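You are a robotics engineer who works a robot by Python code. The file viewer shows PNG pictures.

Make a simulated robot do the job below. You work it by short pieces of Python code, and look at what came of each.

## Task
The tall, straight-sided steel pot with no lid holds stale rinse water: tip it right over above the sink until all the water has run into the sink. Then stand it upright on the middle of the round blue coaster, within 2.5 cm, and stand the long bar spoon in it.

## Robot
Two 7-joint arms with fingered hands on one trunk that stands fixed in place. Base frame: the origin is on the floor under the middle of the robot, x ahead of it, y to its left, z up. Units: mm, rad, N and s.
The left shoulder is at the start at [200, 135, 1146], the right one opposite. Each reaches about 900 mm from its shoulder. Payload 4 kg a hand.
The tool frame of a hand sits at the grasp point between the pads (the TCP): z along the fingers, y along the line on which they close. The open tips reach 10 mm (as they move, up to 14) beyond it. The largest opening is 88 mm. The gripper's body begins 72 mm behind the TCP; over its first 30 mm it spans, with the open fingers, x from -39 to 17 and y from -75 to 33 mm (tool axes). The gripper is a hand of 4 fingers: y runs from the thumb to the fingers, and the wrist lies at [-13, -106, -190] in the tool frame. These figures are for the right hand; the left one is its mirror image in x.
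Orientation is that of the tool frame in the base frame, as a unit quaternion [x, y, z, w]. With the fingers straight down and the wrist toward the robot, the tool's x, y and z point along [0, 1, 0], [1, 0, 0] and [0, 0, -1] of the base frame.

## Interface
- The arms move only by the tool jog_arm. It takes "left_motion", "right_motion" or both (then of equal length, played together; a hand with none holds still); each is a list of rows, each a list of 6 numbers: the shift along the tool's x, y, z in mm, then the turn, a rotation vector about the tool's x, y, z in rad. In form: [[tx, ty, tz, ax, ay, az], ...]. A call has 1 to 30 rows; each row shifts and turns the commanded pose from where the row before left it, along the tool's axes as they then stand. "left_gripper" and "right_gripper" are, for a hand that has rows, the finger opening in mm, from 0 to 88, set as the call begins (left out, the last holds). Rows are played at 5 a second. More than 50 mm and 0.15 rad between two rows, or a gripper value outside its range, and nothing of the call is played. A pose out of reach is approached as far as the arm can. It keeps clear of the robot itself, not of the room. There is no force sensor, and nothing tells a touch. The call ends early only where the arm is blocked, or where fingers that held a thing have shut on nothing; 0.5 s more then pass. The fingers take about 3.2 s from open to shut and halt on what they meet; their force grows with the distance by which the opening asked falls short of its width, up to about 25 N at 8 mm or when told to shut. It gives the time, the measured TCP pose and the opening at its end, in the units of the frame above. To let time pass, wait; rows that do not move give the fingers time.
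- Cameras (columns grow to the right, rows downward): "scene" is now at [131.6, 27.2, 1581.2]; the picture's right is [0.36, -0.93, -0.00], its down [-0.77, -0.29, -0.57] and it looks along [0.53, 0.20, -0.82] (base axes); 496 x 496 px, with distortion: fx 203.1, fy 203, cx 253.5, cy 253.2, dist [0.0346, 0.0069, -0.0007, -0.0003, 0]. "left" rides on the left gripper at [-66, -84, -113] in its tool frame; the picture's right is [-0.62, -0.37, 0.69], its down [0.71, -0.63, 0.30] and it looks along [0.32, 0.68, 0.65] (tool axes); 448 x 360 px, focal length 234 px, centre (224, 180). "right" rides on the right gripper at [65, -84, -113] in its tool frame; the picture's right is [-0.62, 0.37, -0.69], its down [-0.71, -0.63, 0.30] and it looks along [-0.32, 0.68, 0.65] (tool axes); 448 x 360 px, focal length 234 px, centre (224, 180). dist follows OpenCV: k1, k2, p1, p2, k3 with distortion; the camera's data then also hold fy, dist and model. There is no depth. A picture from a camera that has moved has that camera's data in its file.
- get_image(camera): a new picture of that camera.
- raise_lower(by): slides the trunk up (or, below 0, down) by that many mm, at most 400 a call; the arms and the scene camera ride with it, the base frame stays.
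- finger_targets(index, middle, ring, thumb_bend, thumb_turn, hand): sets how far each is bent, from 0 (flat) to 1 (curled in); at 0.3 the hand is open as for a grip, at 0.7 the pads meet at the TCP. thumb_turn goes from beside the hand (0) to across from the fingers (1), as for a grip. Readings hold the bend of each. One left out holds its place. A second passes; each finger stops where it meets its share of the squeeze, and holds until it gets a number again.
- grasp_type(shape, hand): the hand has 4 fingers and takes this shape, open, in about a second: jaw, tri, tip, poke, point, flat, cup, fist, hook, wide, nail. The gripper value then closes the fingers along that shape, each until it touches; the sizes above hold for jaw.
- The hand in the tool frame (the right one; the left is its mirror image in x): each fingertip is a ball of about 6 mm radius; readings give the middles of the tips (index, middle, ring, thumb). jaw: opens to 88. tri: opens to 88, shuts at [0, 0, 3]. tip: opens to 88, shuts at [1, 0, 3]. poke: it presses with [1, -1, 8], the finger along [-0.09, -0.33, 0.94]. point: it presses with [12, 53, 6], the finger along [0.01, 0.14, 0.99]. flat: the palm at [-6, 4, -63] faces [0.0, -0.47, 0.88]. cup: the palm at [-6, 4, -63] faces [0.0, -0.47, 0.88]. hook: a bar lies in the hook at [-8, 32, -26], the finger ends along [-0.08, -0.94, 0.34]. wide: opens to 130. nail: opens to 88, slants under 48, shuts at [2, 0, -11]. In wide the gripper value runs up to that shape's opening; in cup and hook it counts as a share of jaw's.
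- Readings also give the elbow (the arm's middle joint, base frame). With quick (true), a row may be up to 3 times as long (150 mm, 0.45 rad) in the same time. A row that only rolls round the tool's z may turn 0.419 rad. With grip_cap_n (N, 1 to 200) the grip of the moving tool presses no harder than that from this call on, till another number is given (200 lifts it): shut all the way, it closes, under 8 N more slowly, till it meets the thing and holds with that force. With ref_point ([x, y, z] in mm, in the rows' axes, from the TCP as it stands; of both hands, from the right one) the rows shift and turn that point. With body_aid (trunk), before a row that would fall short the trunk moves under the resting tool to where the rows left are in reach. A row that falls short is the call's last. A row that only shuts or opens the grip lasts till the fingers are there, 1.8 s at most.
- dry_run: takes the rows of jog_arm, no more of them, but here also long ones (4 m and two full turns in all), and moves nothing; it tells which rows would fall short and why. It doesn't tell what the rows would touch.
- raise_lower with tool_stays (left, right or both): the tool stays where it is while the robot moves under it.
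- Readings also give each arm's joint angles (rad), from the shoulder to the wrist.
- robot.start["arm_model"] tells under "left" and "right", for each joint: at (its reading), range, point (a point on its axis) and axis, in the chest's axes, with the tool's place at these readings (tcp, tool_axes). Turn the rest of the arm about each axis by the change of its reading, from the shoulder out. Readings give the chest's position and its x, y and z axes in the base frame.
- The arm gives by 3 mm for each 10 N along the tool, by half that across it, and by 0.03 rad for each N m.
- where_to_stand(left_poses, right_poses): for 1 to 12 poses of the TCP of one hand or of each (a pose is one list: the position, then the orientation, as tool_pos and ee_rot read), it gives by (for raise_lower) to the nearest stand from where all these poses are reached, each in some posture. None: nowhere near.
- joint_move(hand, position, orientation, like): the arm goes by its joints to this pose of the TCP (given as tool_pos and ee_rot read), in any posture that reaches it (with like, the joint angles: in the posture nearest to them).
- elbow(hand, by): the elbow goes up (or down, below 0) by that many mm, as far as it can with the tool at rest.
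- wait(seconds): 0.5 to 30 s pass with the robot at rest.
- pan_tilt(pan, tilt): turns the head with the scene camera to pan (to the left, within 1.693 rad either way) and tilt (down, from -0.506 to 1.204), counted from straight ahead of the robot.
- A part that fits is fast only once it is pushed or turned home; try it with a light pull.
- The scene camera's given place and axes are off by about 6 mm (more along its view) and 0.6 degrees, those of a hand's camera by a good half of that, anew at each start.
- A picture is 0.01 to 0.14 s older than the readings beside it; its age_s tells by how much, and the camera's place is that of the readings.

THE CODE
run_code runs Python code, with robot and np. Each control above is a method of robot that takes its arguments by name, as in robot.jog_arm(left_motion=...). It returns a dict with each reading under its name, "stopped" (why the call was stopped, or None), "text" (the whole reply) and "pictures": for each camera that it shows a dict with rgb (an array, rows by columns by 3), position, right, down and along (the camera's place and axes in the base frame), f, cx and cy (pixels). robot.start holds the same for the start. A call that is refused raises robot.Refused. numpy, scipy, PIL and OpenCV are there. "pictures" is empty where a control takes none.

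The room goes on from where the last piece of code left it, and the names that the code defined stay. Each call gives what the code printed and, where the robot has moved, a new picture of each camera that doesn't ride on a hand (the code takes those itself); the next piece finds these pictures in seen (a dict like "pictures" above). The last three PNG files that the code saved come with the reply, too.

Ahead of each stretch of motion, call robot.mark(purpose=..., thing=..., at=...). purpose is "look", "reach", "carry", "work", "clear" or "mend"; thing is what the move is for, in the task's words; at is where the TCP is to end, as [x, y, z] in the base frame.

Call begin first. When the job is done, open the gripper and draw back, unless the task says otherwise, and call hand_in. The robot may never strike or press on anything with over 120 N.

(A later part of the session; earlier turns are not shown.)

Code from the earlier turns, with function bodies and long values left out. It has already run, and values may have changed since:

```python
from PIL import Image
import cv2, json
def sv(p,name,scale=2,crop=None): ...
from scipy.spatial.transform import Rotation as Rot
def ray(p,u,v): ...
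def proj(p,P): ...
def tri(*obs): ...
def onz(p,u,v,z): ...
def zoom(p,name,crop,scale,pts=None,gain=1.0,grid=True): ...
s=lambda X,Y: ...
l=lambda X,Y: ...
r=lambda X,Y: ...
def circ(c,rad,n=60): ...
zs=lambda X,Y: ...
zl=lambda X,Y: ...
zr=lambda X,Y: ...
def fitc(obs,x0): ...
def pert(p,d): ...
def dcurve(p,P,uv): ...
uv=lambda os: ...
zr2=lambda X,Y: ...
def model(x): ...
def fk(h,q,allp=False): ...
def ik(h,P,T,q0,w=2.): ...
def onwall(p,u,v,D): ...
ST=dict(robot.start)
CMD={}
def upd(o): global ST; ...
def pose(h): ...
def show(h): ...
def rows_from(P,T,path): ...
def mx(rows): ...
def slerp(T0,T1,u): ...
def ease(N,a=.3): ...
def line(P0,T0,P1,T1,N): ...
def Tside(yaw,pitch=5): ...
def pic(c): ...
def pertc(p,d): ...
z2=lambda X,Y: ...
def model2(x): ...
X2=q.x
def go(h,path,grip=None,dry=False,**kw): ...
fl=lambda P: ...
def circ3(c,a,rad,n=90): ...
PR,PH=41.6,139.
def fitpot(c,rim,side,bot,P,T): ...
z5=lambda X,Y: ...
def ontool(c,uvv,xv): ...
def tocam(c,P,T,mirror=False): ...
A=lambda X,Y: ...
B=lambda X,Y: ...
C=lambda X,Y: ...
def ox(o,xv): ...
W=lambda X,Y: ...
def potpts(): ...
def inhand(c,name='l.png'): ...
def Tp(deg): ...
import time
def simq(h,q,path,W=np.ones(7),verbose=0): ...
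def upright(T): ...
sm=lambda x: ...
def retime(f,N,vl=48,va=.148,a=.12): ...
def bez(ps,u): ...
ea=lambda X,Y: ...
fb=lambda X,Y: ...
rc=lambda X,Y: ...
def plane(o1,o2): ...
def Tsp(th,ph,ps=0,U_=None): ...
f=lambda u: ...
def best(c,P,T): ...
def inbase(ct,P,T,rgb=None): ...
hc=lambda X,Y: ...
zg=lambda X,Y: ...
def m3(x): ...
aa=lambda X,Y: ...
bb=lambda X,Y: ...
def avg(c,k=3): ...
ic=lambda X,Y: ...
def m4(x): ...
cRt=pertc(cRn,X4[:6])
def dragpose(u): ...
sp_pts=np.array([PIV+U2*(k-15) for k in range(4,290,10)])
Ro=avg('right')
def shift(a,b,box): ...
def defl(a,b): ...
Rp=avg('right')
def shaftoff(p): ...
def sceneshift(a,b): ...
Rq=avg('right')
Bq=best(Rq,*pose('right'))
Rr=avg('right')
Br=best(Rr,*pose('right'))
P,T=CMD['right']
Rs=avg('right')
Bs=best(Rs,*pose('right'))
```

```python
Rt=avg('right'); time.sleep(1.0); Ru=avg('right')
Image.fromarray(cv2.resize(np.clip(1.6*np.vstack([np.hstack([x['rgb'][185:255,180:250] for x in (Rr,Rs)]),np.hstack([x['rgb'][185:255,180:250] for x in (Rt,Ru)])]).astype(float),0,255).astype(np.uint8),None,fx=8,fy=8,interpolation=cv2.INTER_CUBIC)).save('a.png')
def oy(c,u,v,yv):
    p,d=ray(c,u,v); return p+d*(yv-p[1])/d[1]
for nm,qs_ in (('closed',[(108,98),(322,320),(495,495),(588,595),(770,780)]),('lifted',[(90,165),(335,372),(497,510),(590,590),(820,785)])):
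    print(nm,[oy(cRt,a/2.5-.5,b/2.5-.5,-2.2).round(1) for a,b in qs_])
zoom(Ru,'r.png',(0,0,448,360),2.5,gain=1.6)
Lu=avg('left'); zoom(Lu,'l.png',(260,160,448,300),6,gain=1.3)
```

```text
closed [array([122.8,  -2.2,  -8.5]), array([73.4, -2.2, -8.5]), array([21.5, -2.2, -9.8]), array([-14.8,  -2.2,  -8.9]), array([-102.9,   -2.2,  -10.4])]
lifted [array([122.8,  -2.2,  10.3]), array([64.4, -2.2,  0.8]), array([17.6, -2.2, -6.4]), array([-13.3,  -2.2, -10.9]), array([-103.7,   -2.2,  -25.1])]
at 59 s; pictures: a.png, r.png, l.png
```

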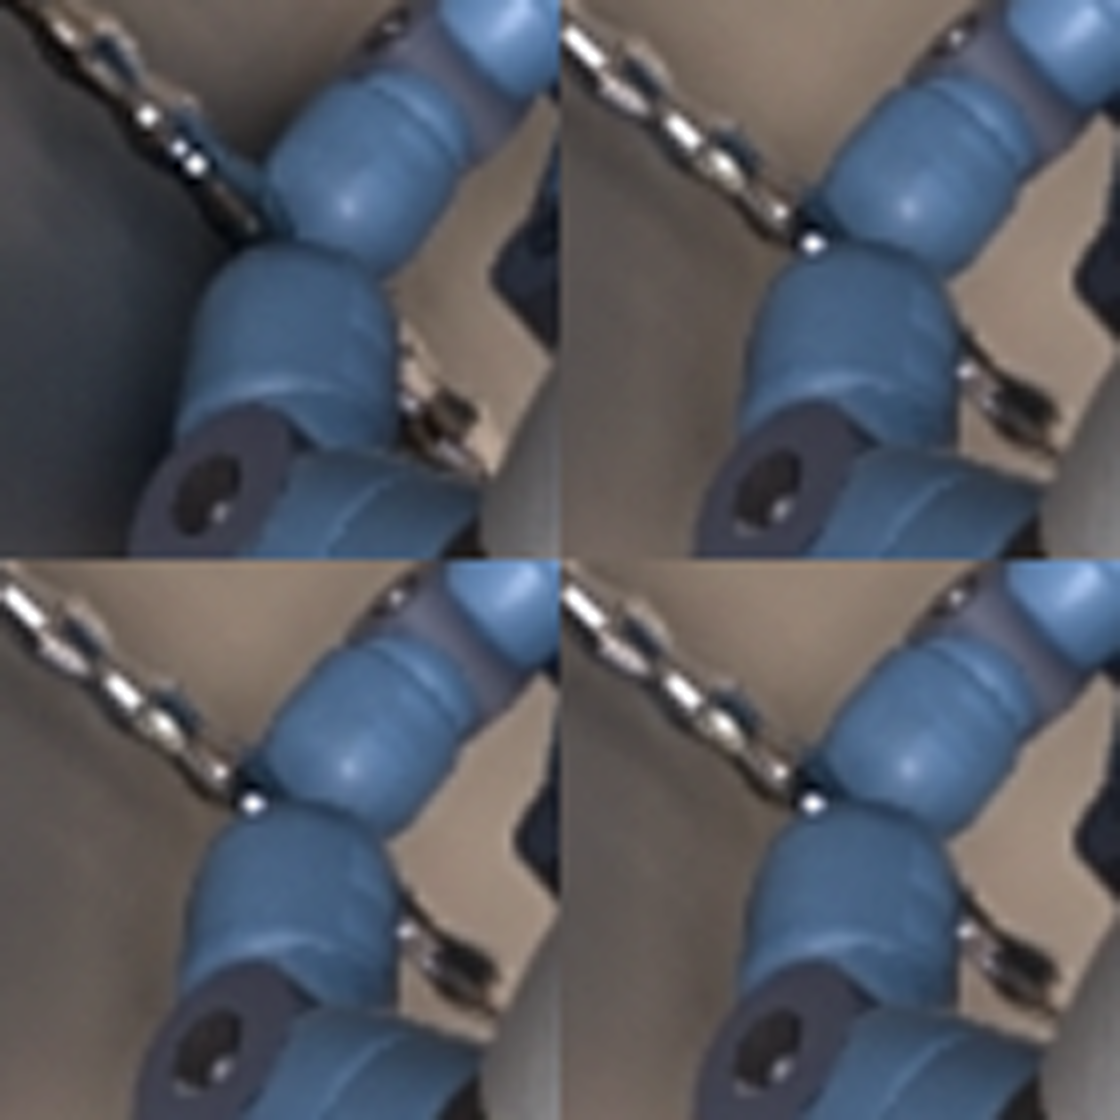

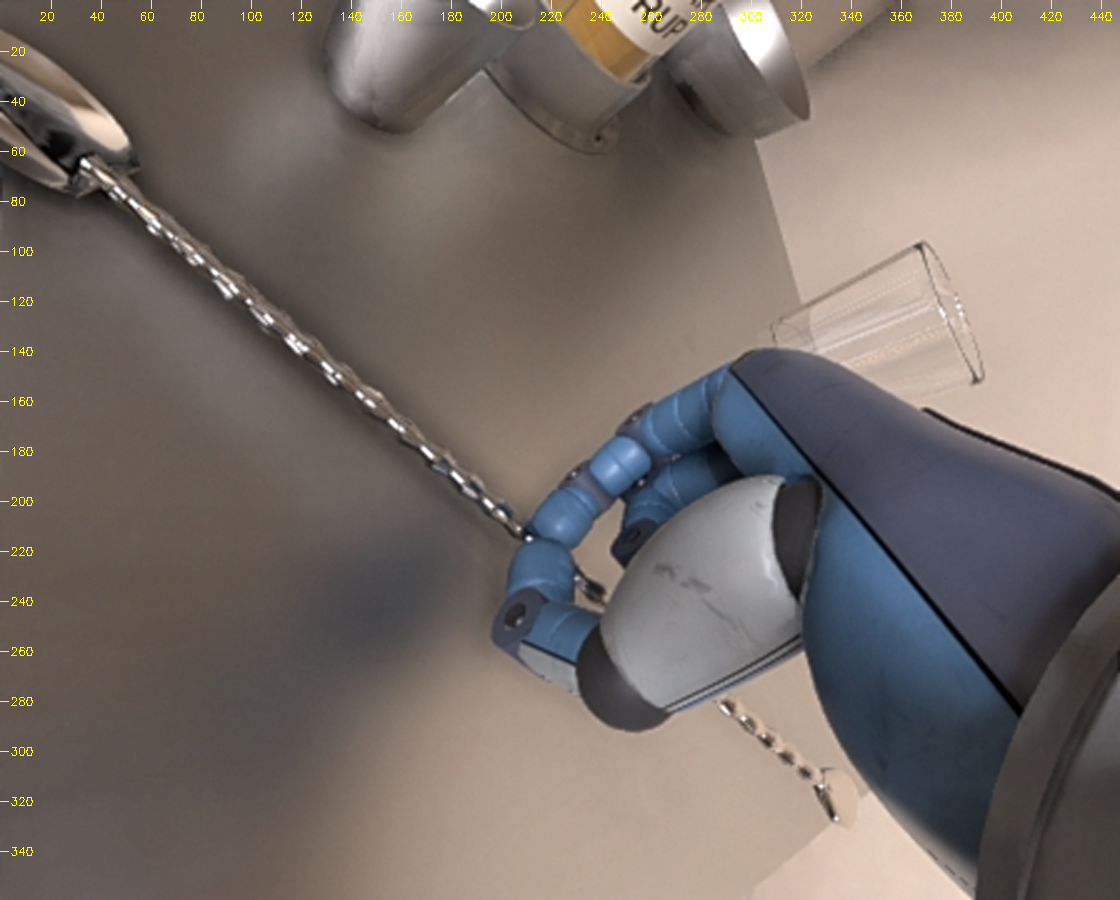

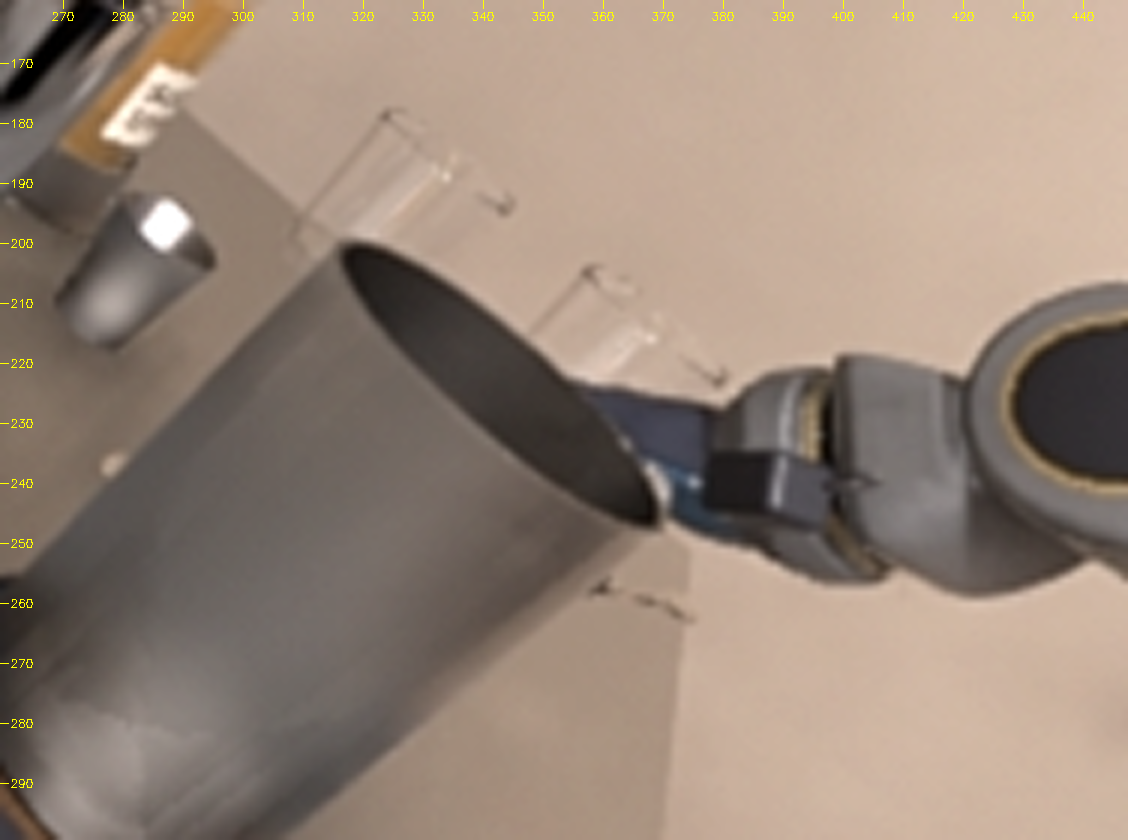

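```python
PINCH=np.array([2.5,-2.2,-8.7]); LS=152.
P,T=CMD['right']; G0=P+T@PINCH; Tup=T.copy()
def Thang(phi,psi): return Rot.from_rotvec([0,0,np.radians(psi)]).as_matrix()@Tup@Rot.from_rotvec([0,-np.radians(phi),0]).as_matrix()
def raisep(u):
    phi=72*min(1,u/.9); e=9+81*min(1,u/.9); psi=50*np.clip((u-.15)/.85,0,1)**1.4
    h=LS*(np.sin(np.radians(e))-np.sin(np.radians(9)))+45*np.clip((u-.5)/.5,0,1)**1.7
    Tt=Thang(phi,psi); return G0+np.array([-35*u*u,25*u**3,h])-Tt@PINCH,Tt
def clear(p,t):
    out=[]
    for pt,rad in (([65,-84,-113],22),([-13,-106,-190],60),([-13,-50,-115],40)):
        w=p+t@pt; dd=[]
        for c_,r_,top_ in (((848,50),42,1055),((1015,122),43,1132)):
            dd.append(np.hypot(max(0,np.linalg.norm(w[:2]-c_)-r_),max(0,w[2]-top_))-rad)
        out.append(min(dd))
    return np.round(out)
path=retime(raisep,17,a=.25)
qs=simq('right',ST['right_joint angles'],path)
for (p,t),qq in list(zip(path,qs))[::2]: print(p.round(),clear(p,t),fk('right',qq,True)[2][3].round(),qq.round(2))
assert min(clear(p,t).min() for p,t in path)>25
d=robot.dry_run(right_motion=rows_from(P,T,path))['text']; assert 'every row is in reach' in d
robot.mark(purpose='carry',thing='long bar spoon into the pot',at=[850,48,1070])
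o=go('right',path)
Rv=avg('right'); Bv=best(Rv,*pose('right'))
zoom(Rv,'r.png',(0,0,448,360),2.5,gain=1.4); Lv=avg('left'); zoom(Lv,'l.png',(224,60,448,320),4,gain=1.3); Sv=avg('scene'); zoom(Sv,'s.png',(270,100,430,260),6,gain=1.6)
```

```text
min rows 11.087890235402632
[ 974. -140.  926.] [ 69. 116. 135.] [ 557. -158. 1197.] [ 0.08  1.33  0.18  0.62 -0.18  0.56 -0.05]
[ 973. -141.  952.] [ 54. 101. 120.] [ 554. -134. 1220.] [-0.    1.26  0.04  0.67 -0.26  0.56  0.05]
[ 971. -142.  986.] [ 41.  92. 105.] [ 546. -106. 1245.] [-0.1   1.19 -0.1   0.75 -0.37  0.55  0.08]
[ 969. -141. 1014.] [37. 88. 95.] [ 535.  -81. 1272.] [-0.19  1.12 -0.23  0.89 -0.49  0.45  0.08]
[ 965. -139. 1036.] [42. 84. 87.] [ 519.  -49. 1293.] [-0.31  1.06 -0.41  1.06 -0.62  0.27  0.13]
[ 961. -135. 1058.] [56. 86. 84.] [ 500.    1. 1294.] [-0.5   1.07 -0.74  1.23 -0.69  0.    0.23]
[ 955. -129. 1078.] [76. 92. 84.] [ 484.   60. 1256.] [-0.7   1.22 -1.14  1.39 -0.52 -0.33  0.22]
[ 948. -121. 1095.] [ 96. 109.  92.] [ 477.   79. 1234.] [-0.76  1.3  -1.29  1.5  -0.38 -0.6   0.12]
[ 945. -116. 1104.] [106. 125. 101.] [ 477.   76. 1243.] [-0.75  1.27 -1.29  1.53 -0.41 -0.71  0.1 ]
rows (17, np.float64(17.8), np.float64(0.118))
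t 64.1 stopped None | pos [ 944.8 -116.4 1105.5] axes [[-0.252, 0.183, -0.95], [0.587, 0.809, 0.0], [0.769, -0.558, -0.311]] w 0.0 bend [0.76, 0.99, 1.0, 0.51, 1.0] tips [[3.8, 4.4, -9.6], [-7.2, -1.6, -48.2], [-21.4, -4.1, -54.1], [1.6, -8.1, -11.8]] q [-0.543, 0.939, -0.766, 1.546, -0.281, -0.572, -0.56] elbow [476.7, 0.0, 1339.2] chest [202.2, 0.7, 1144.6]
err [-0.019 -0.675  1.589] [0.002 0.002 0.003]
at 64 s; pictures: scene, r.png, l.png, s.png
```

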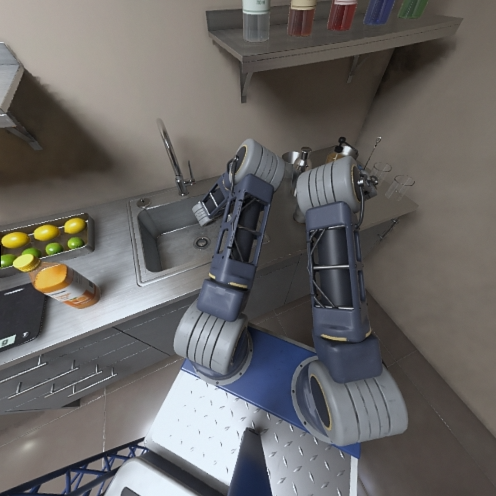

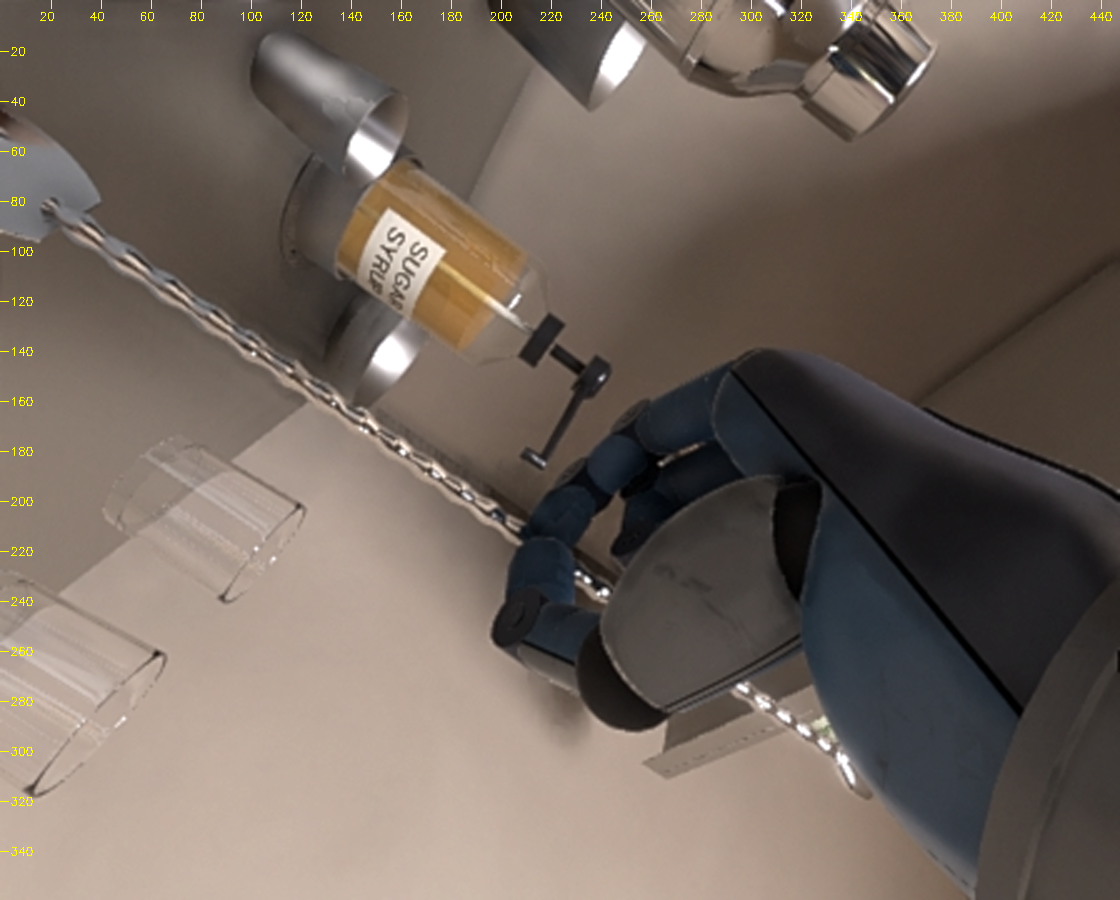

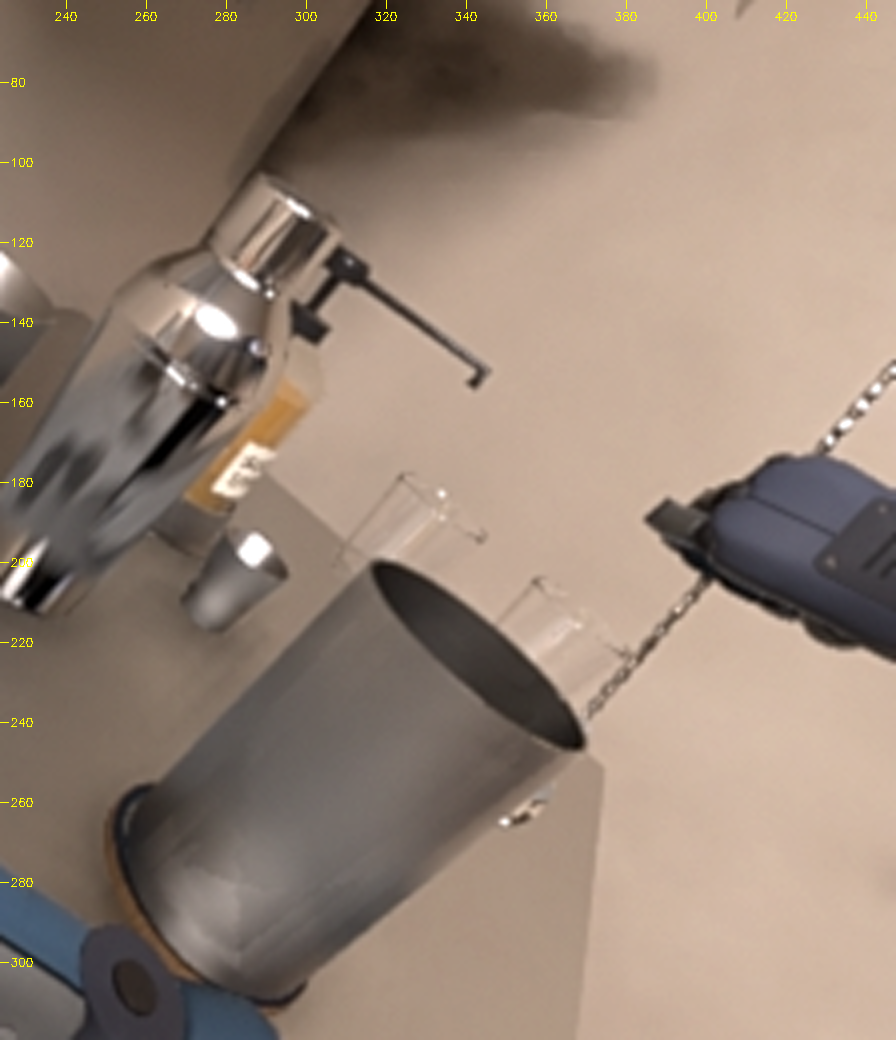

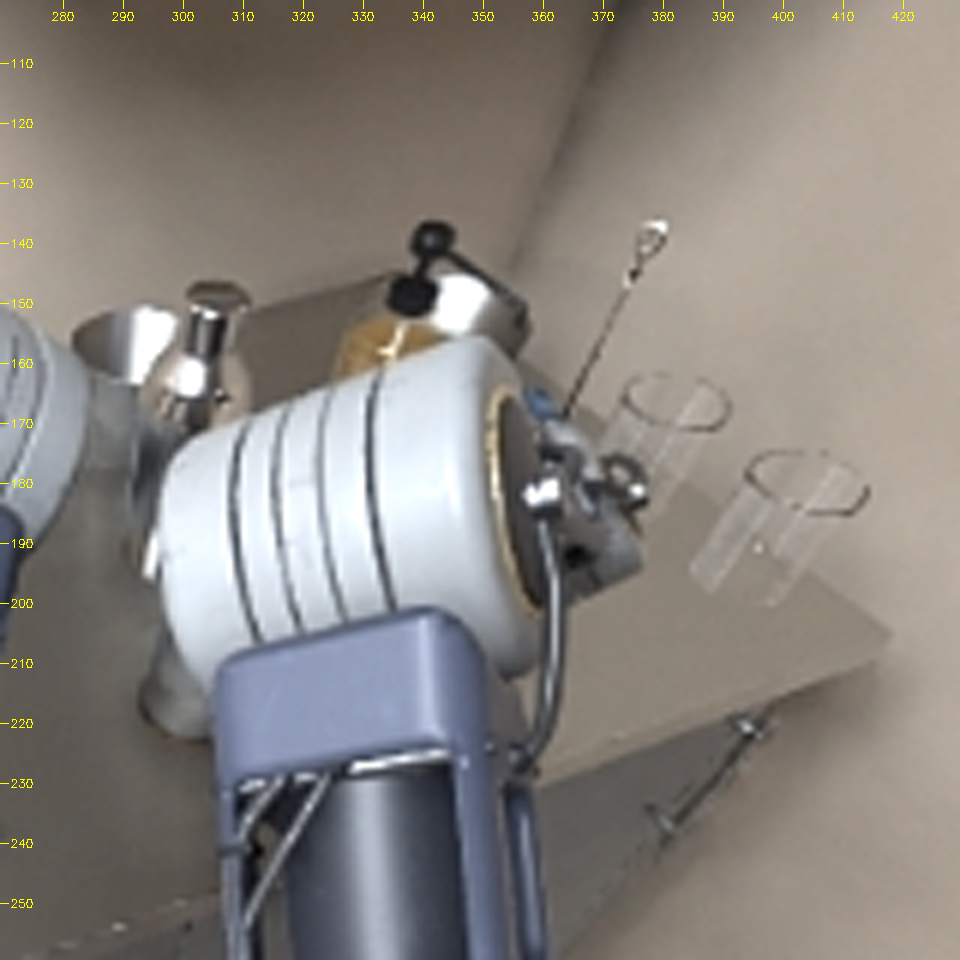

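```python
cRv=inbase(cRt,*Bv); cLv=pertc(Lv,X2[20:26]); cSv=pertc(Sv,X2[14:20])
rv=lambda X,Y:(cRv,X/2.5-.5,Y/2.5-.5); lv=lambda X,Y:(cLv,224+X/4-.5,60+Y/4-.5); sv_=lambda X,Y:(cSv,270+X/6-.5,100+Y/6-.5)
pls=[plane(rv(50,208),rv(830,750)),plane(lv(592,710),lv(890,372)),plane(sv_(570,410),sv_(634,275))]
Gv=Bv[0]+Bv[1]@PINCH
print([round((Gv-p)@m,1) for p,m in pls])
dv=np.linalg.svd(np.array([m for p,m in pls]))[2][-1]; dv*=-np.sign(dv[2]); print('dir',dv,'tool',Bv[1].T@dv)
d2=np.cross(pls[0][1],pls[1][1]); d2/=np.linalg.norm(d2); print(d2*-np.sign(d2[2]))
o_,d_=ray(*lv(500,827)); A_=np.c_[dv,-d_]; k=np.linalg.lstsq(A_,o_-Gv,rcond=None)[0]; print('length to tip',k[0],np.linalg.norm(A_@k-(o_-Gv)))
dT=Bv[1].T@dv
P,T=CMD['right']; Pl,Tl=CMD['left']
for psi in (70,80):
  Tin=Thang(74,psi); Pover=np.array([848,50,1055+25.])-Tin@(PINCH+LS*dT)
  fr=lambda u:(bez([P,P+[-10,10,135],Pover+[25,-60,25],Pover],u),slerp(T,Tin,u))
  pr=[fr(u) for u in ease(16,.4)]
  Pl2=np.array([640,345,1085.]); Tl2=Tside(-62,8)
  pl=line(Pl,Tl,Pl2,Tl2,11)+[(Pl2,Tl2)]*5
  qr=simq('right',ST['right_joint angles'],pr); ql=simq('left',ST['left_joint angles'],pl)
  for i in range(1,16,2):
    er=fk('right',qr[i],True)[2]; el=fk('left',ql[i],True)[2]; tp=pr[i][0]+pr[i][1]@(PINCH+LS*dT)
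    print('tip',tp.round(),'dist',np.linalg.norm(tp[:2]-[848,50]).round(),'elbR',er[3].round(),'elbL',el[3].round(),'wrL',el[5].round(),np.linalg.norm(er[3]-el[3]).round(),qr[i].round(2),ql[i][5].round(2))
```

```text
[np.float64(-0.2), np.float64(3.7), np.float64(-0.5)]
dir [-0.165  0.002 -0.986] tool [ 0.979 -0.096  0.18 ]
[-0.167  0.005 -0.986]
length to tip 152.06489811584643 0.4016625102607886
tip [ 910. -111.  971.] dist 173.0 elbR [ 472.   -3. 1344.] elbL [ 516.  171. 1318.] wrL [ 554.  381. 1077.] 182.0 [-0.54  0.92 -0.76  1.53 -0.32 -0.55 -0.55] -1.78
tip [ 906. -103. 1010.] dist 163.0 elbR [ 456.  -14. 1372.] elbL [ 512.  186. 1321.] wrL [ 530.  401. 1082.] 214.0 [-0.53  0.82 -0.73  1.54 -0.43 -0.52 -0.52] -1.83
tip [ 897.  -82. 1050.] dist 140.0 elbR [ 434.  -23. 1398.] elbL [ 508.  203. 1323.] wrL [ 505.  422. 1088.] 249.0 [-0.54  0.72 -0.69  1.55 -0.55 -0.48 -0.49] -1.88
tip [ 885.  -50. 1077.] dist 107.0 elbR [ 414.  -23. 1415.] elbL [ 503.  220. 1324.] wrL [ 480.  443. 1094.] 275.0 [-0.58  0.65 -0.66  1.56 -0.62 -0.45 -0.48] -1.92
tip [ 872.  -14. 1089.] dist 68.0 elbR [ 398.  -17. 1425.] elbL [ 498.  234. 1324.] wrL [ 460.  460. 1098.] 289.0 [-0.63  0.61 -0.65  1.58 -0.63 -0.44 -0.5 ] -1.96
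tip [ 859.   20. 1089.] dist 32.0 elbR [ 387.   -8. 1428.] elbL [ 498.  236. 1324.] wrL [ 457.  463. 1099.] 288.0 [-0.69  0.59 -0.65  1.61 -0.61 -0.46 -0.53] -1.96
tip [ 851.   43. 1083.] dist 8.0 elbR [ 382.   -1. 1428.] elbL [ 498.  236. 1324.] wrL [ 457.  463. 1099.] 283.0 [-0.74  0.6  -0.65  1.64 -0.59 -0.48 -0.56] -1.96
tip [ 848.   50. 1080.] dist 0.0 elbR [ 381.    2. 1428.] elbL [ 498.  236. 1324.] wrL [ 457.  463. 1099.] 281.0 [-0.75  0.6  -0.65  1.64 -0.58 -0.49 -0.57] -1.96
tip [ 910. -111.  971.] dist 173.0 elbR [ 472.   -4. 1345.] elbL [ 516.  171. 1318.] wrL [ 554.  381. 1077.] 183.0 [-0.53  0.91 -0.75  1.53 -0.33 -0.56 -0.55] -1.78
tip [ 905. -103. 1010.] dist 164.0 elbR [ 456.  -19. 1373.] elbL [ 512.  186. 1321.] wrL [ 530.  401. 1082.] 219.0 [-0.51  0.81 -0.71  1.54 -0.47 -0.55 -0.51] -1.83
tip [ 896.  -82. 1050.] dist 141.0 elbR [ 435.  -31. 1400.] elbL [ 508.  203. 1323.] wrL [ 505.  422. 1088.] 257.0 [-0.5   0.71 -0.66  1.55 -0.63 -0.53 -0.46] -1.88
tip [ 884.  -50. 1077.] dist 107.0 elbR [ 417.  -36. 1418.] elbL [ 503.  220. 1324.] wrL [ 480.  443. 1094.] 286.0 [-0.52  0.64 -0.61  1.56 -0.75 -0.53 -0.42] -1.92
tip [ 871.  -14. 1089.] dist 68.0 elbR [ 403.  -34. 1428.] elbL [ 498.  234. 1324.] wrL [ 460.  460. 1098.] 303.0 [-0.55  0.59 -0.58  1.59 -0.81 -0.55 -0.41] -1.96
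tip [ 859.   21. 1089.] dist 31.0 elbR [ 395.  -29. 1432.] elbL [ 498.  236. 1324.] wrL [ 457.  463. 1099.] 304.0 [-0.59  0.57 -0.56  1.61 -0.83 -0.58 -0.43] -1.96
tip [ 851.   43. 1083.] dist 8.0 elbR [ 393.  -25. 1432.] elbL [ 498.  236. 1324.] wrL [ 457.  463. 1099.] 301.0 [-0.61  0.57 -0.55  1.63 -0.83 -0.62 -0.45] -1.96
tip [ 848.   50. 1080.] dist 0.0 elbR [ 393.  -24. 1431.] elbL [ 498.  236. 1324.] wrL [ 457.  463. 1099.] 300.0 [-0.61  0.58 -0.54  1.64 -0.83 -0.64 -0.46] -1.96
at 64 s; pictures: none, as the robot has not moved
```

```python
P,T=CMD['right']
Tin=Thang(72,80); dW=Tin@dT; lean=dW[:2]/np.linalg.norm(dW[:2])
TIPEND=np.r_[np.array([847.5,50])+19*lean,918.]
Pend=TIPEND-Tin@(PINCH+LS*dT); Pover=Pend-dW*162
fr=lambda u:(bez([P,P+[-10,10,135],Pover+[25,-60,30],Pover],u),slerp(T,Tin,u))
path=retime(fr,16,a=.4)
qr=simq('right',ST['right_joint angles'],path+line(Pover,Tin,Pend,Tin,5))
print(Pend,dW,[np.linalg.norm(fk('right',q_,True)[2][3]-ST['left_elbow']).round() for q_ in qr[::2]])
for p,t in path[5::2]:
    tp=p+t@(PINCH+LS*dT); print(tp.round(),np.linalg.norm(tp[:2]-[848,50]).round())
d=robot.dry_run(right_motion=rows_from(P,T,path+[(Pend,Tin)]))['text']; assert 'every row is in reach' in d
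robot.mark(purpose='carry',thing='long bar spoon into the pot',at=fl(Pend))
o=go('right',path)
Rw=avg('right'); Bw=best(Rw,*pose('right')); Lw=avg('left'); Sw=avg('scene')
def spts(B): return np.r_[[B[0]+B[1]@(PINCH+k*dT) for k in np.arange(152,-131,-12)],circ([847.5,50,1055],PR)]
zoom(inbase(cRt,*Bw,Rw['rgb']),'r.png',(0,0,448,360),2.5,spts(Bw),gain=1.4); zoom(pertc(Lw,X2[20:26]),'l.png',(224,60,448,320),4,spts(Bw),gain=1.3); zoom(pertc(Sw,X2[14:20]),'s.png',(260,70,400,230),6,spts(Bw),gain=1.6)
```

```text
min rows 5.673465736727588
[ 861.692   54.086 1067.664] [-0.141 -0.081 -0.987] [np.float64(166.0), np.float64(179.0), np.float64(204.0), np.float64(230.0), np.float64(246.0), np.float64(252.0), np.float64(250.0), np.float64(247.0), np.float64(239.0), np.float64(202.0), np.float64(173.0)]
[ 901.  -91. 1037.] 150.0
[ 891.  -61. 1070.] 119.0
[ 879.  -22. 1087.] 78.0
[ 867.   18. 1089.] 38.0
[ 857.   45. 1082.] 11.0
[ 854.   54. 1078.] 7.0
rows (16, np.float64(23.9), np.float64(0.05))
t 67.6 stopped None | pos [ 882.2   65.6 1228.2] axes [[-0.308, 0.026, -0.951], [0.106, 0.994, -0.007], [0.946, -0.103, -0.309]] w 0.0 bend [0.76, 0.99, 1.0, 0.51, 1.0] tips [[4.7, 4.5, -10.1], [-7.2, -1.6, -48.2], [-21.4, -4.1, -54.1], [3.5, -8.6, -11.1]] q [-0.564, 0.579, -0.489, 1.59, -0.918, -0.592, -0.387] elbow [397.9, -29.9, 1428.0] chest [202.1, 0.4, 1146.4]
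err [-2.322 -1.655  0.694] [-0.007  0.     0.   ]
at 68 s; pictures: scene, r.png, l.png, s.png
```

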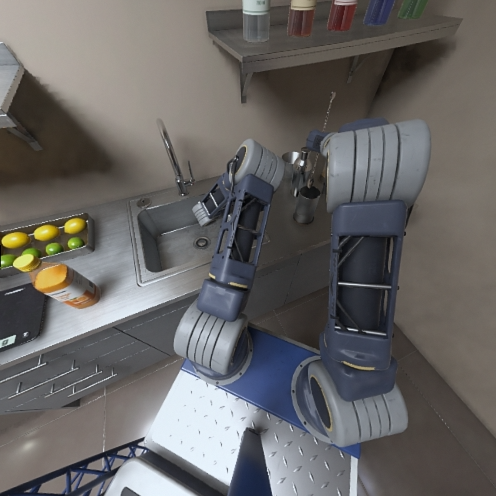

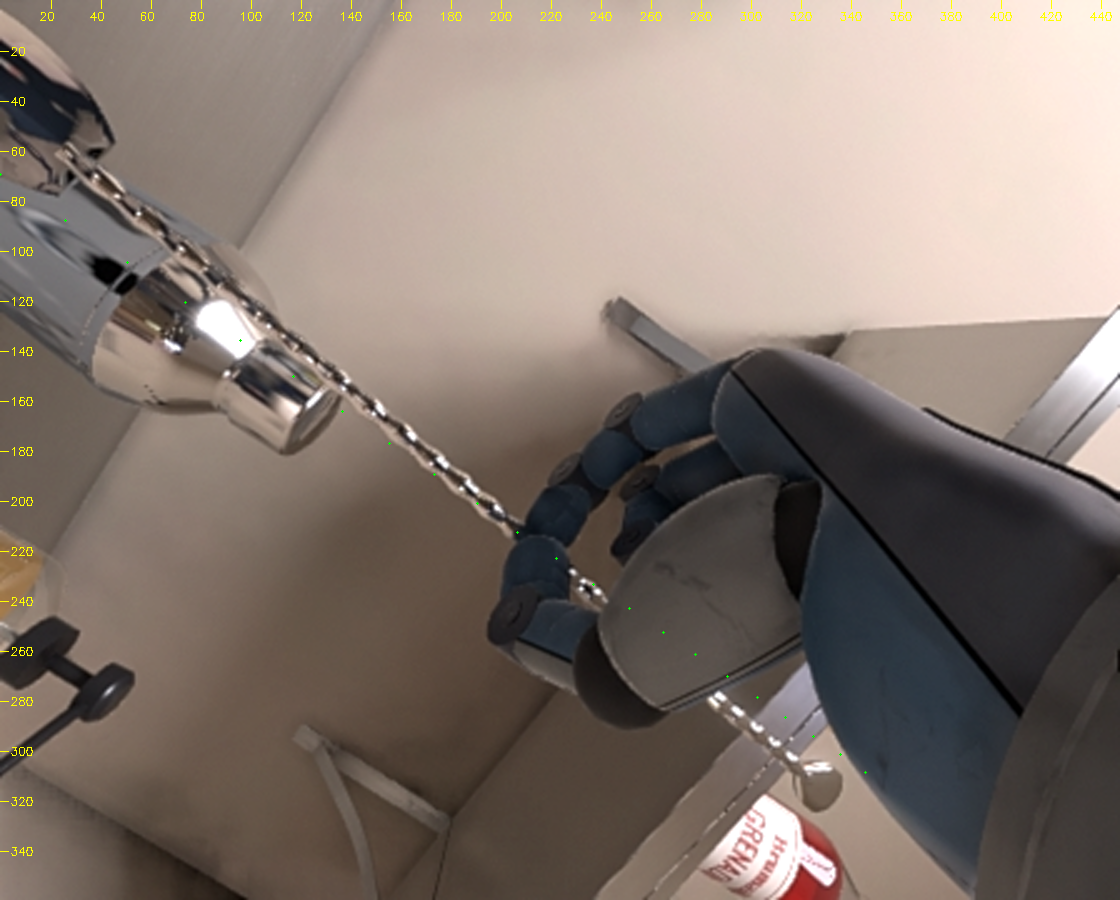

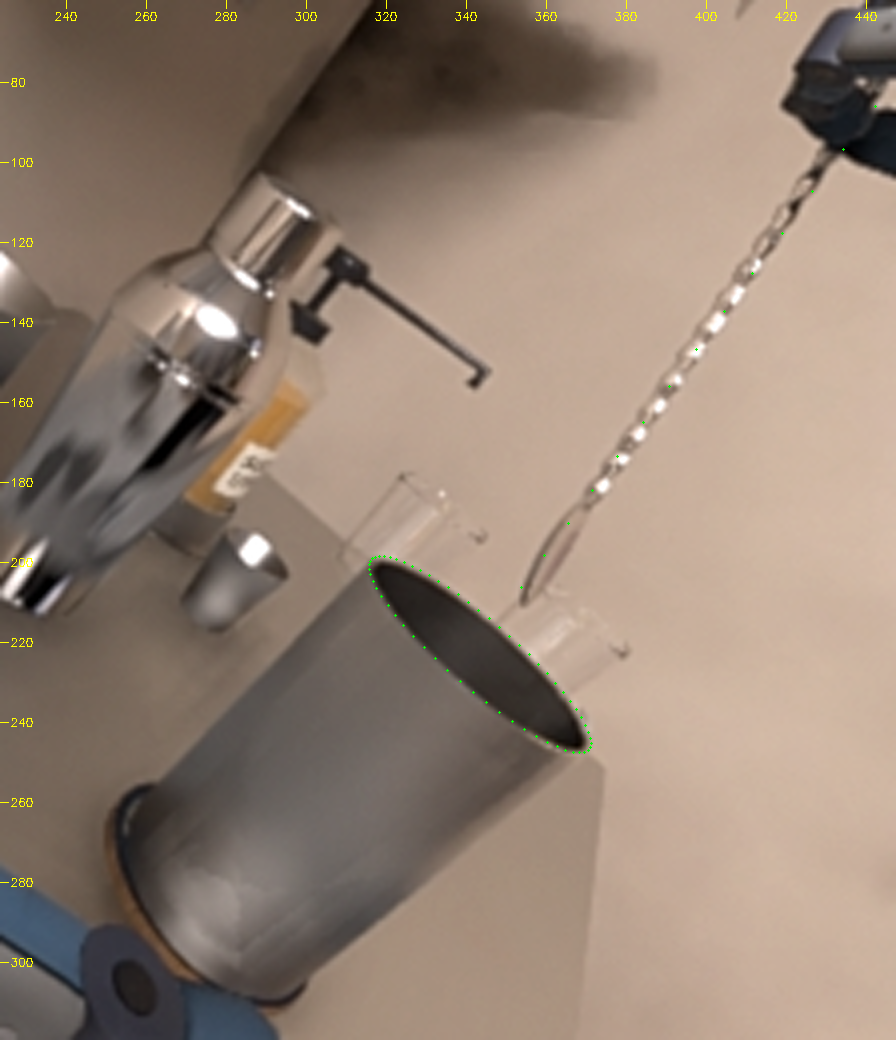

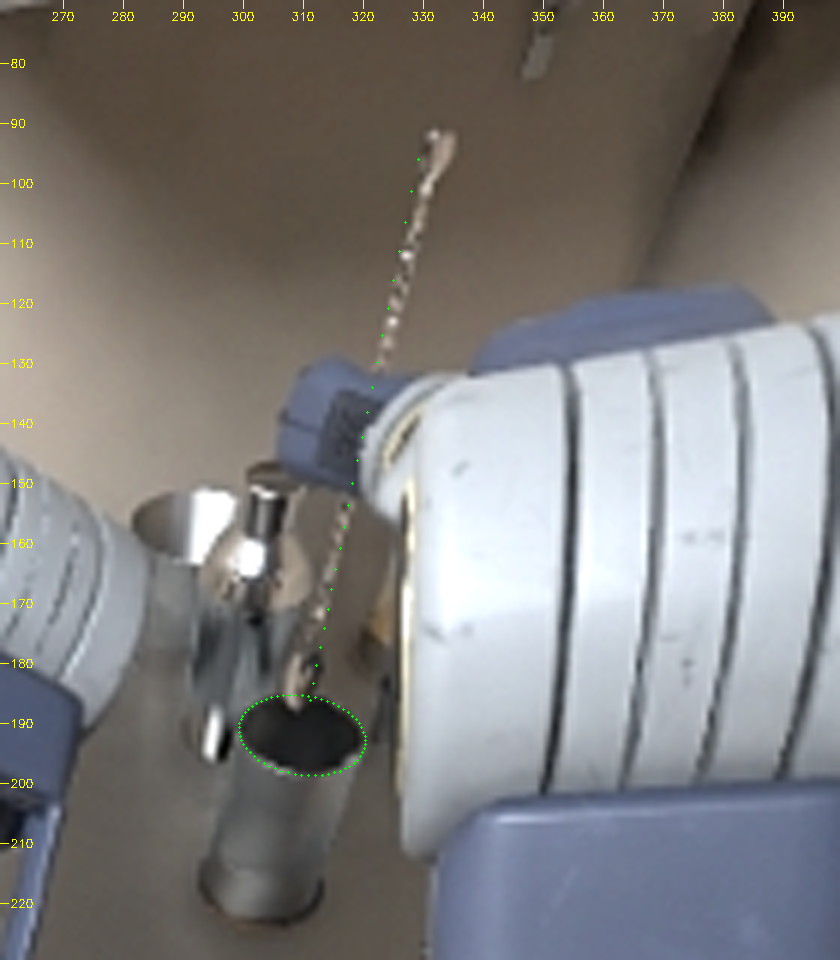

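```python
cRw=inbase(cRt,*Bw); cLw=pertc(Lw,X2[20:26]); cSw=pertc(Sw,X2[14:20])
tipW,e=tri((cLw,224+524/4-.5,60+603/4-.5),(cSw,260+295/6-.5,70+707/6-.5)); Gw=Bw[0]+Bw[1]@PINCH
pl=plane((cRw,66/2.5-.5,153/2.5-.5),(cRw,790/2.5-.5,758/2.5-.5))
print('tip',tipW,e,'len',np.linalg.norm(tipW-Gw),'off plane',(tipW-pl[0])@pl[1])
tipT=Bw[1].T@(tipW-Bw[0]); dT=(tipT-PINCH)/np.linalg.norm(tipT-PINCH); print(dT)
P,T=CMD['right']
Tend=Thang(71,88); dW=Tend@dT; lean=dW[:2]/np.linalg.norm(dW[:2])
TIPEND=np.r_[np.array([847.5,50])+19*lean,918.5]; Pend=TIPEND-Tend@tipT-(Bw[0]-P)*[.5,.5,1]
path=line(P,T,Pend,Tend,10)
qr=simq('right',ST['right_joint angles'],path)
for (p,t),q_ in zip(path,qr):
    tp=p+t@tipT; print(tp.round(),np.linalg.norm(tp[:2]-[847.5,50]).round(),(p+t@PINCH).round(),np.linalg.norm(fk('right',q_,True)[2][3]-ST['left_elbow']).round())
assert max(np.linalg.norm((p+t@tipT)[:2]-[847.5,50]) for p,t in path)<23 and (Pend+Tend@PINCH)[2]>1063
d=robot.dry_run(right_motion=rows_from(P,T,path))['text']; assert 'every row is in reach' in d
robot.mark(purpose='carry',thing='long bar spoon into the pot',at=fl(Pend))
o=go('right',path)
Rx=avg('right'); Bx=best(Rx,*pose('right')); Lx=avg('left'); Sx=avg('scene')
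zoom(inbase(cRt,*Bx,Rx['rgb']),'r.png',(0,0,448,360),2.5,spts(Bx),gain=1.4); zoom(pertc(Lx,X2[20:26]),'l.png',(224,60,448,320),4,spts(Bx),gain=1.3)
```

```text
tip [ 839.838   58.686 1078.431] [0.9, 0.9] len 153.58023745248255 off plane 0.744104798084276
[ 0.993 -0.054  0.104]
[ 842.   61. 1073.] 12.0 [ 875.   66. 1223.] 248.0
[ 841.   59. 1058.] 11.0 [ 874.   65. 1208.] 243.0
[ 840.   57. 1039.] 11.0 [ 873.   63. 1188.] 235.0
[ 838.   55. 1018.] 11.0 [ 871.   62. 1168.] 227.0
[836.  53. 998.] 12.0 [ 870.   61. 1148.] 218.0
[835.  51. 978.] 13.0 [ 869.   59. 1127.] 210.0
[833.  50. 957.] 14.0 [ 867.   58. 1107.] 203.0
[832.  48. 938.] 16.0 [ 866.   57. 1087.] 196.0
[831.  46. 923.] 17.0 [ 865.   56. 1073.] 191.0
[831.  46. 918.] 18.0 [ 865.   55. 1067.] 190.0
rows (10, np.float64(20.5), np.float64(0.018))
t 69.8 stopped None | pos [ 872.8   58.8 1069.5] axes [[-0.322, -0.014, -0.947], [-0.028, 1.0, -0.005], [0.946, 0.025, -0.322]] w 0.0 bend [0.76, 0.99, 1.0, 0.51, 1.0] tips [[5.1, 3.1, -9.9], [-7.2, -1.6, -48.2], [-21.4, -4.1, -54.1], [3.5, -8.6, -11.1]] q [-0.489, 0.841, -0.466, 1.696, -0.735, -0.963, -0.654] elbow [467.4, -10.1, 1360.7] chest [201.2, 0.3, 1145.4]
err [-0.993  1.131  2.594] [-0.005 -0.003 -0.005]
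at 70 s; pictures: scene, r.png, l.png
```

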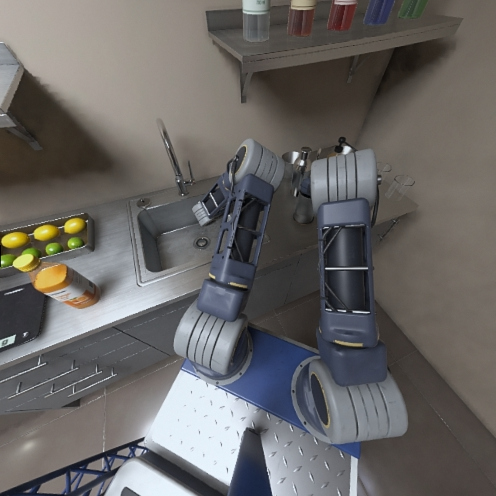

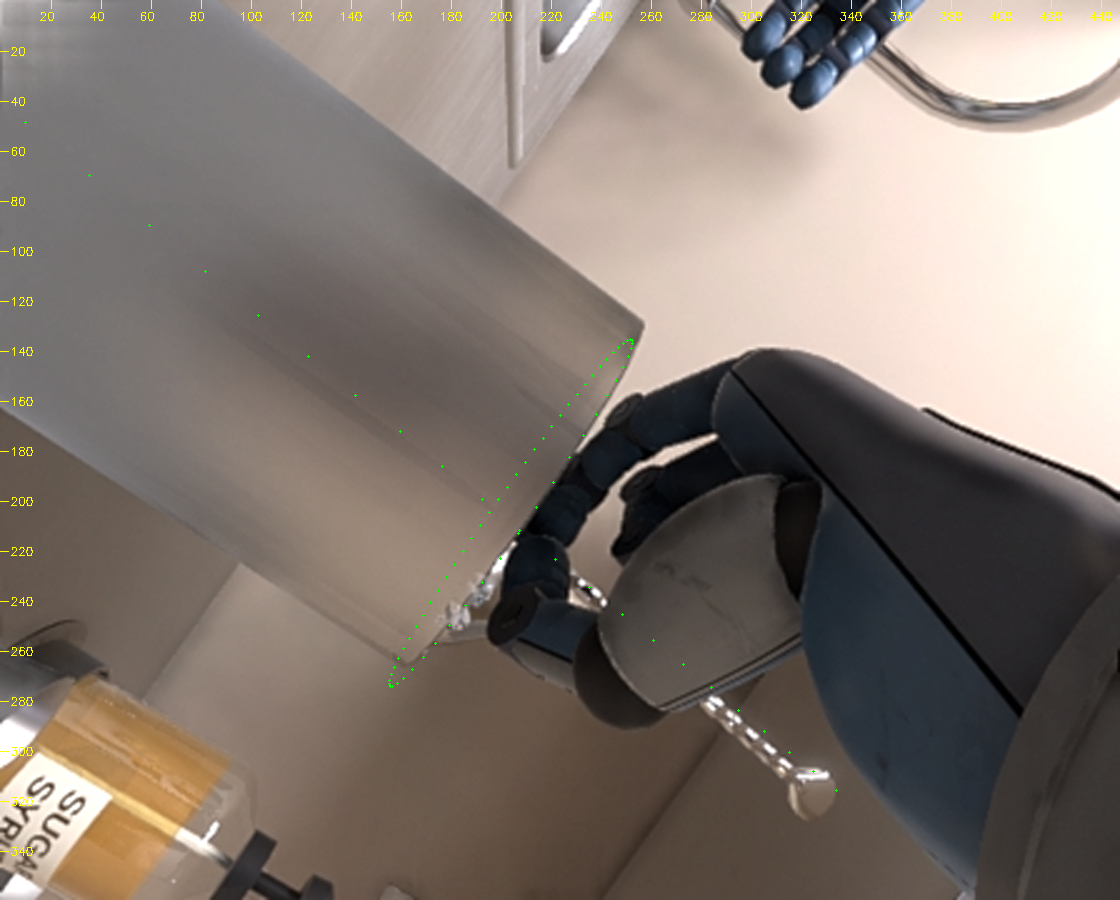

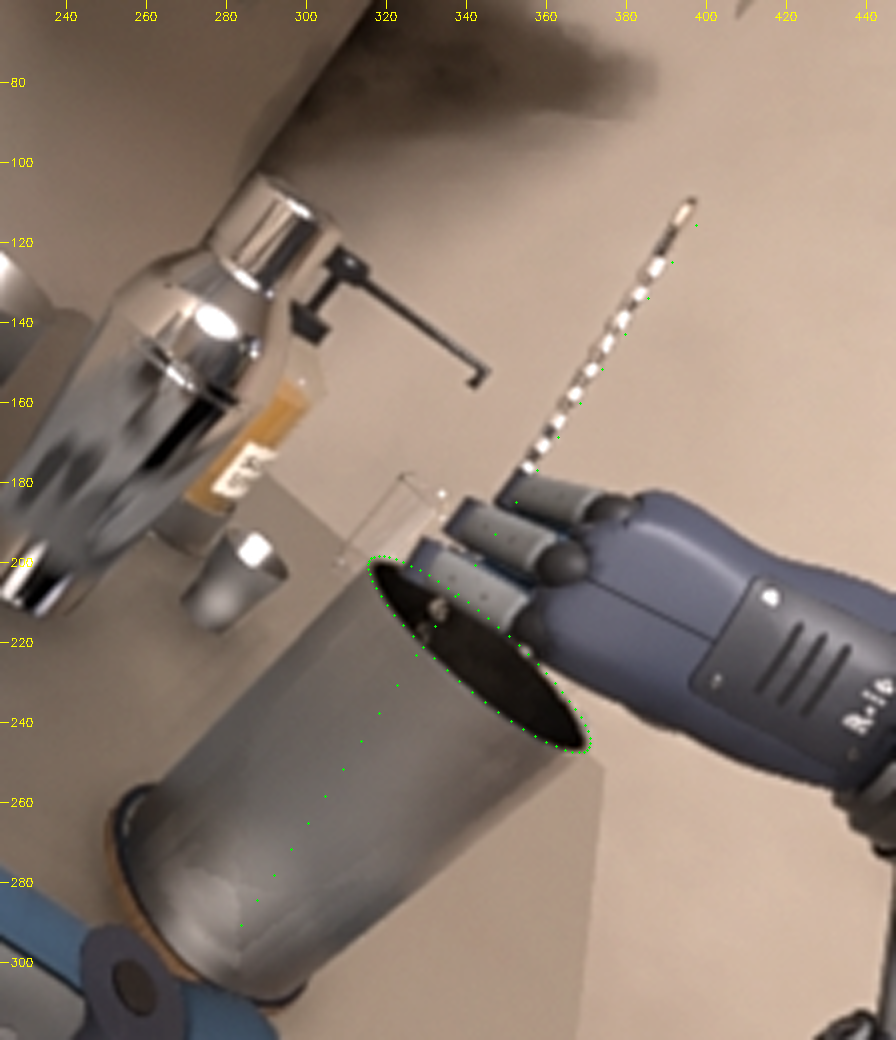

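```python
P,T=CMD['right']; Pout=np.array([750,-45,1140.])
robot.mark(purpose='clear',thing='long bar spoon',at=fl(Pout))
o=go('right',[(P,T)],grip=32)
Ry=avg('right'); Ly=avg('left')
zoom(Ry,'r.png',(0,0,448,360),2.5,gain=1.4); zoom(pertc(Ly,X2[20:26]),'l.png',(224,60,448,320),4,circ([847.5,50,1055],PR),gain=1.3)
```

```text
rows (1, np.float64(0.0), np.float64(0.0))
t 71.2 stopped None | pos [ 872.7   60.  1068.2] axes [[-0.325, -0.013, -0.946], [-0.029, 1.0, -0.004], [0.945, 0.026, -0.325]] w 31.9 bend [0.65, 0.93, 0.95, 0.46, 1.0] tips [[1.1, 22.0, -9.3], [-7.4, -3.8, -40.3], [-20.8, -5.6, -47.3], [1.1, -23.4, -10.9]] q [-0.487, 0.845, -0.464, 1.695, -0.735, -0.963, -0.653] elbow [467.0, -12.8, 1359.1] chest [201.2, 0.3, 1145.4]
err [-1.093  2.331  1.294] [-0.004 -0.001 -0.004]
at 71 s; pictures: scene, r.png, l.png
```

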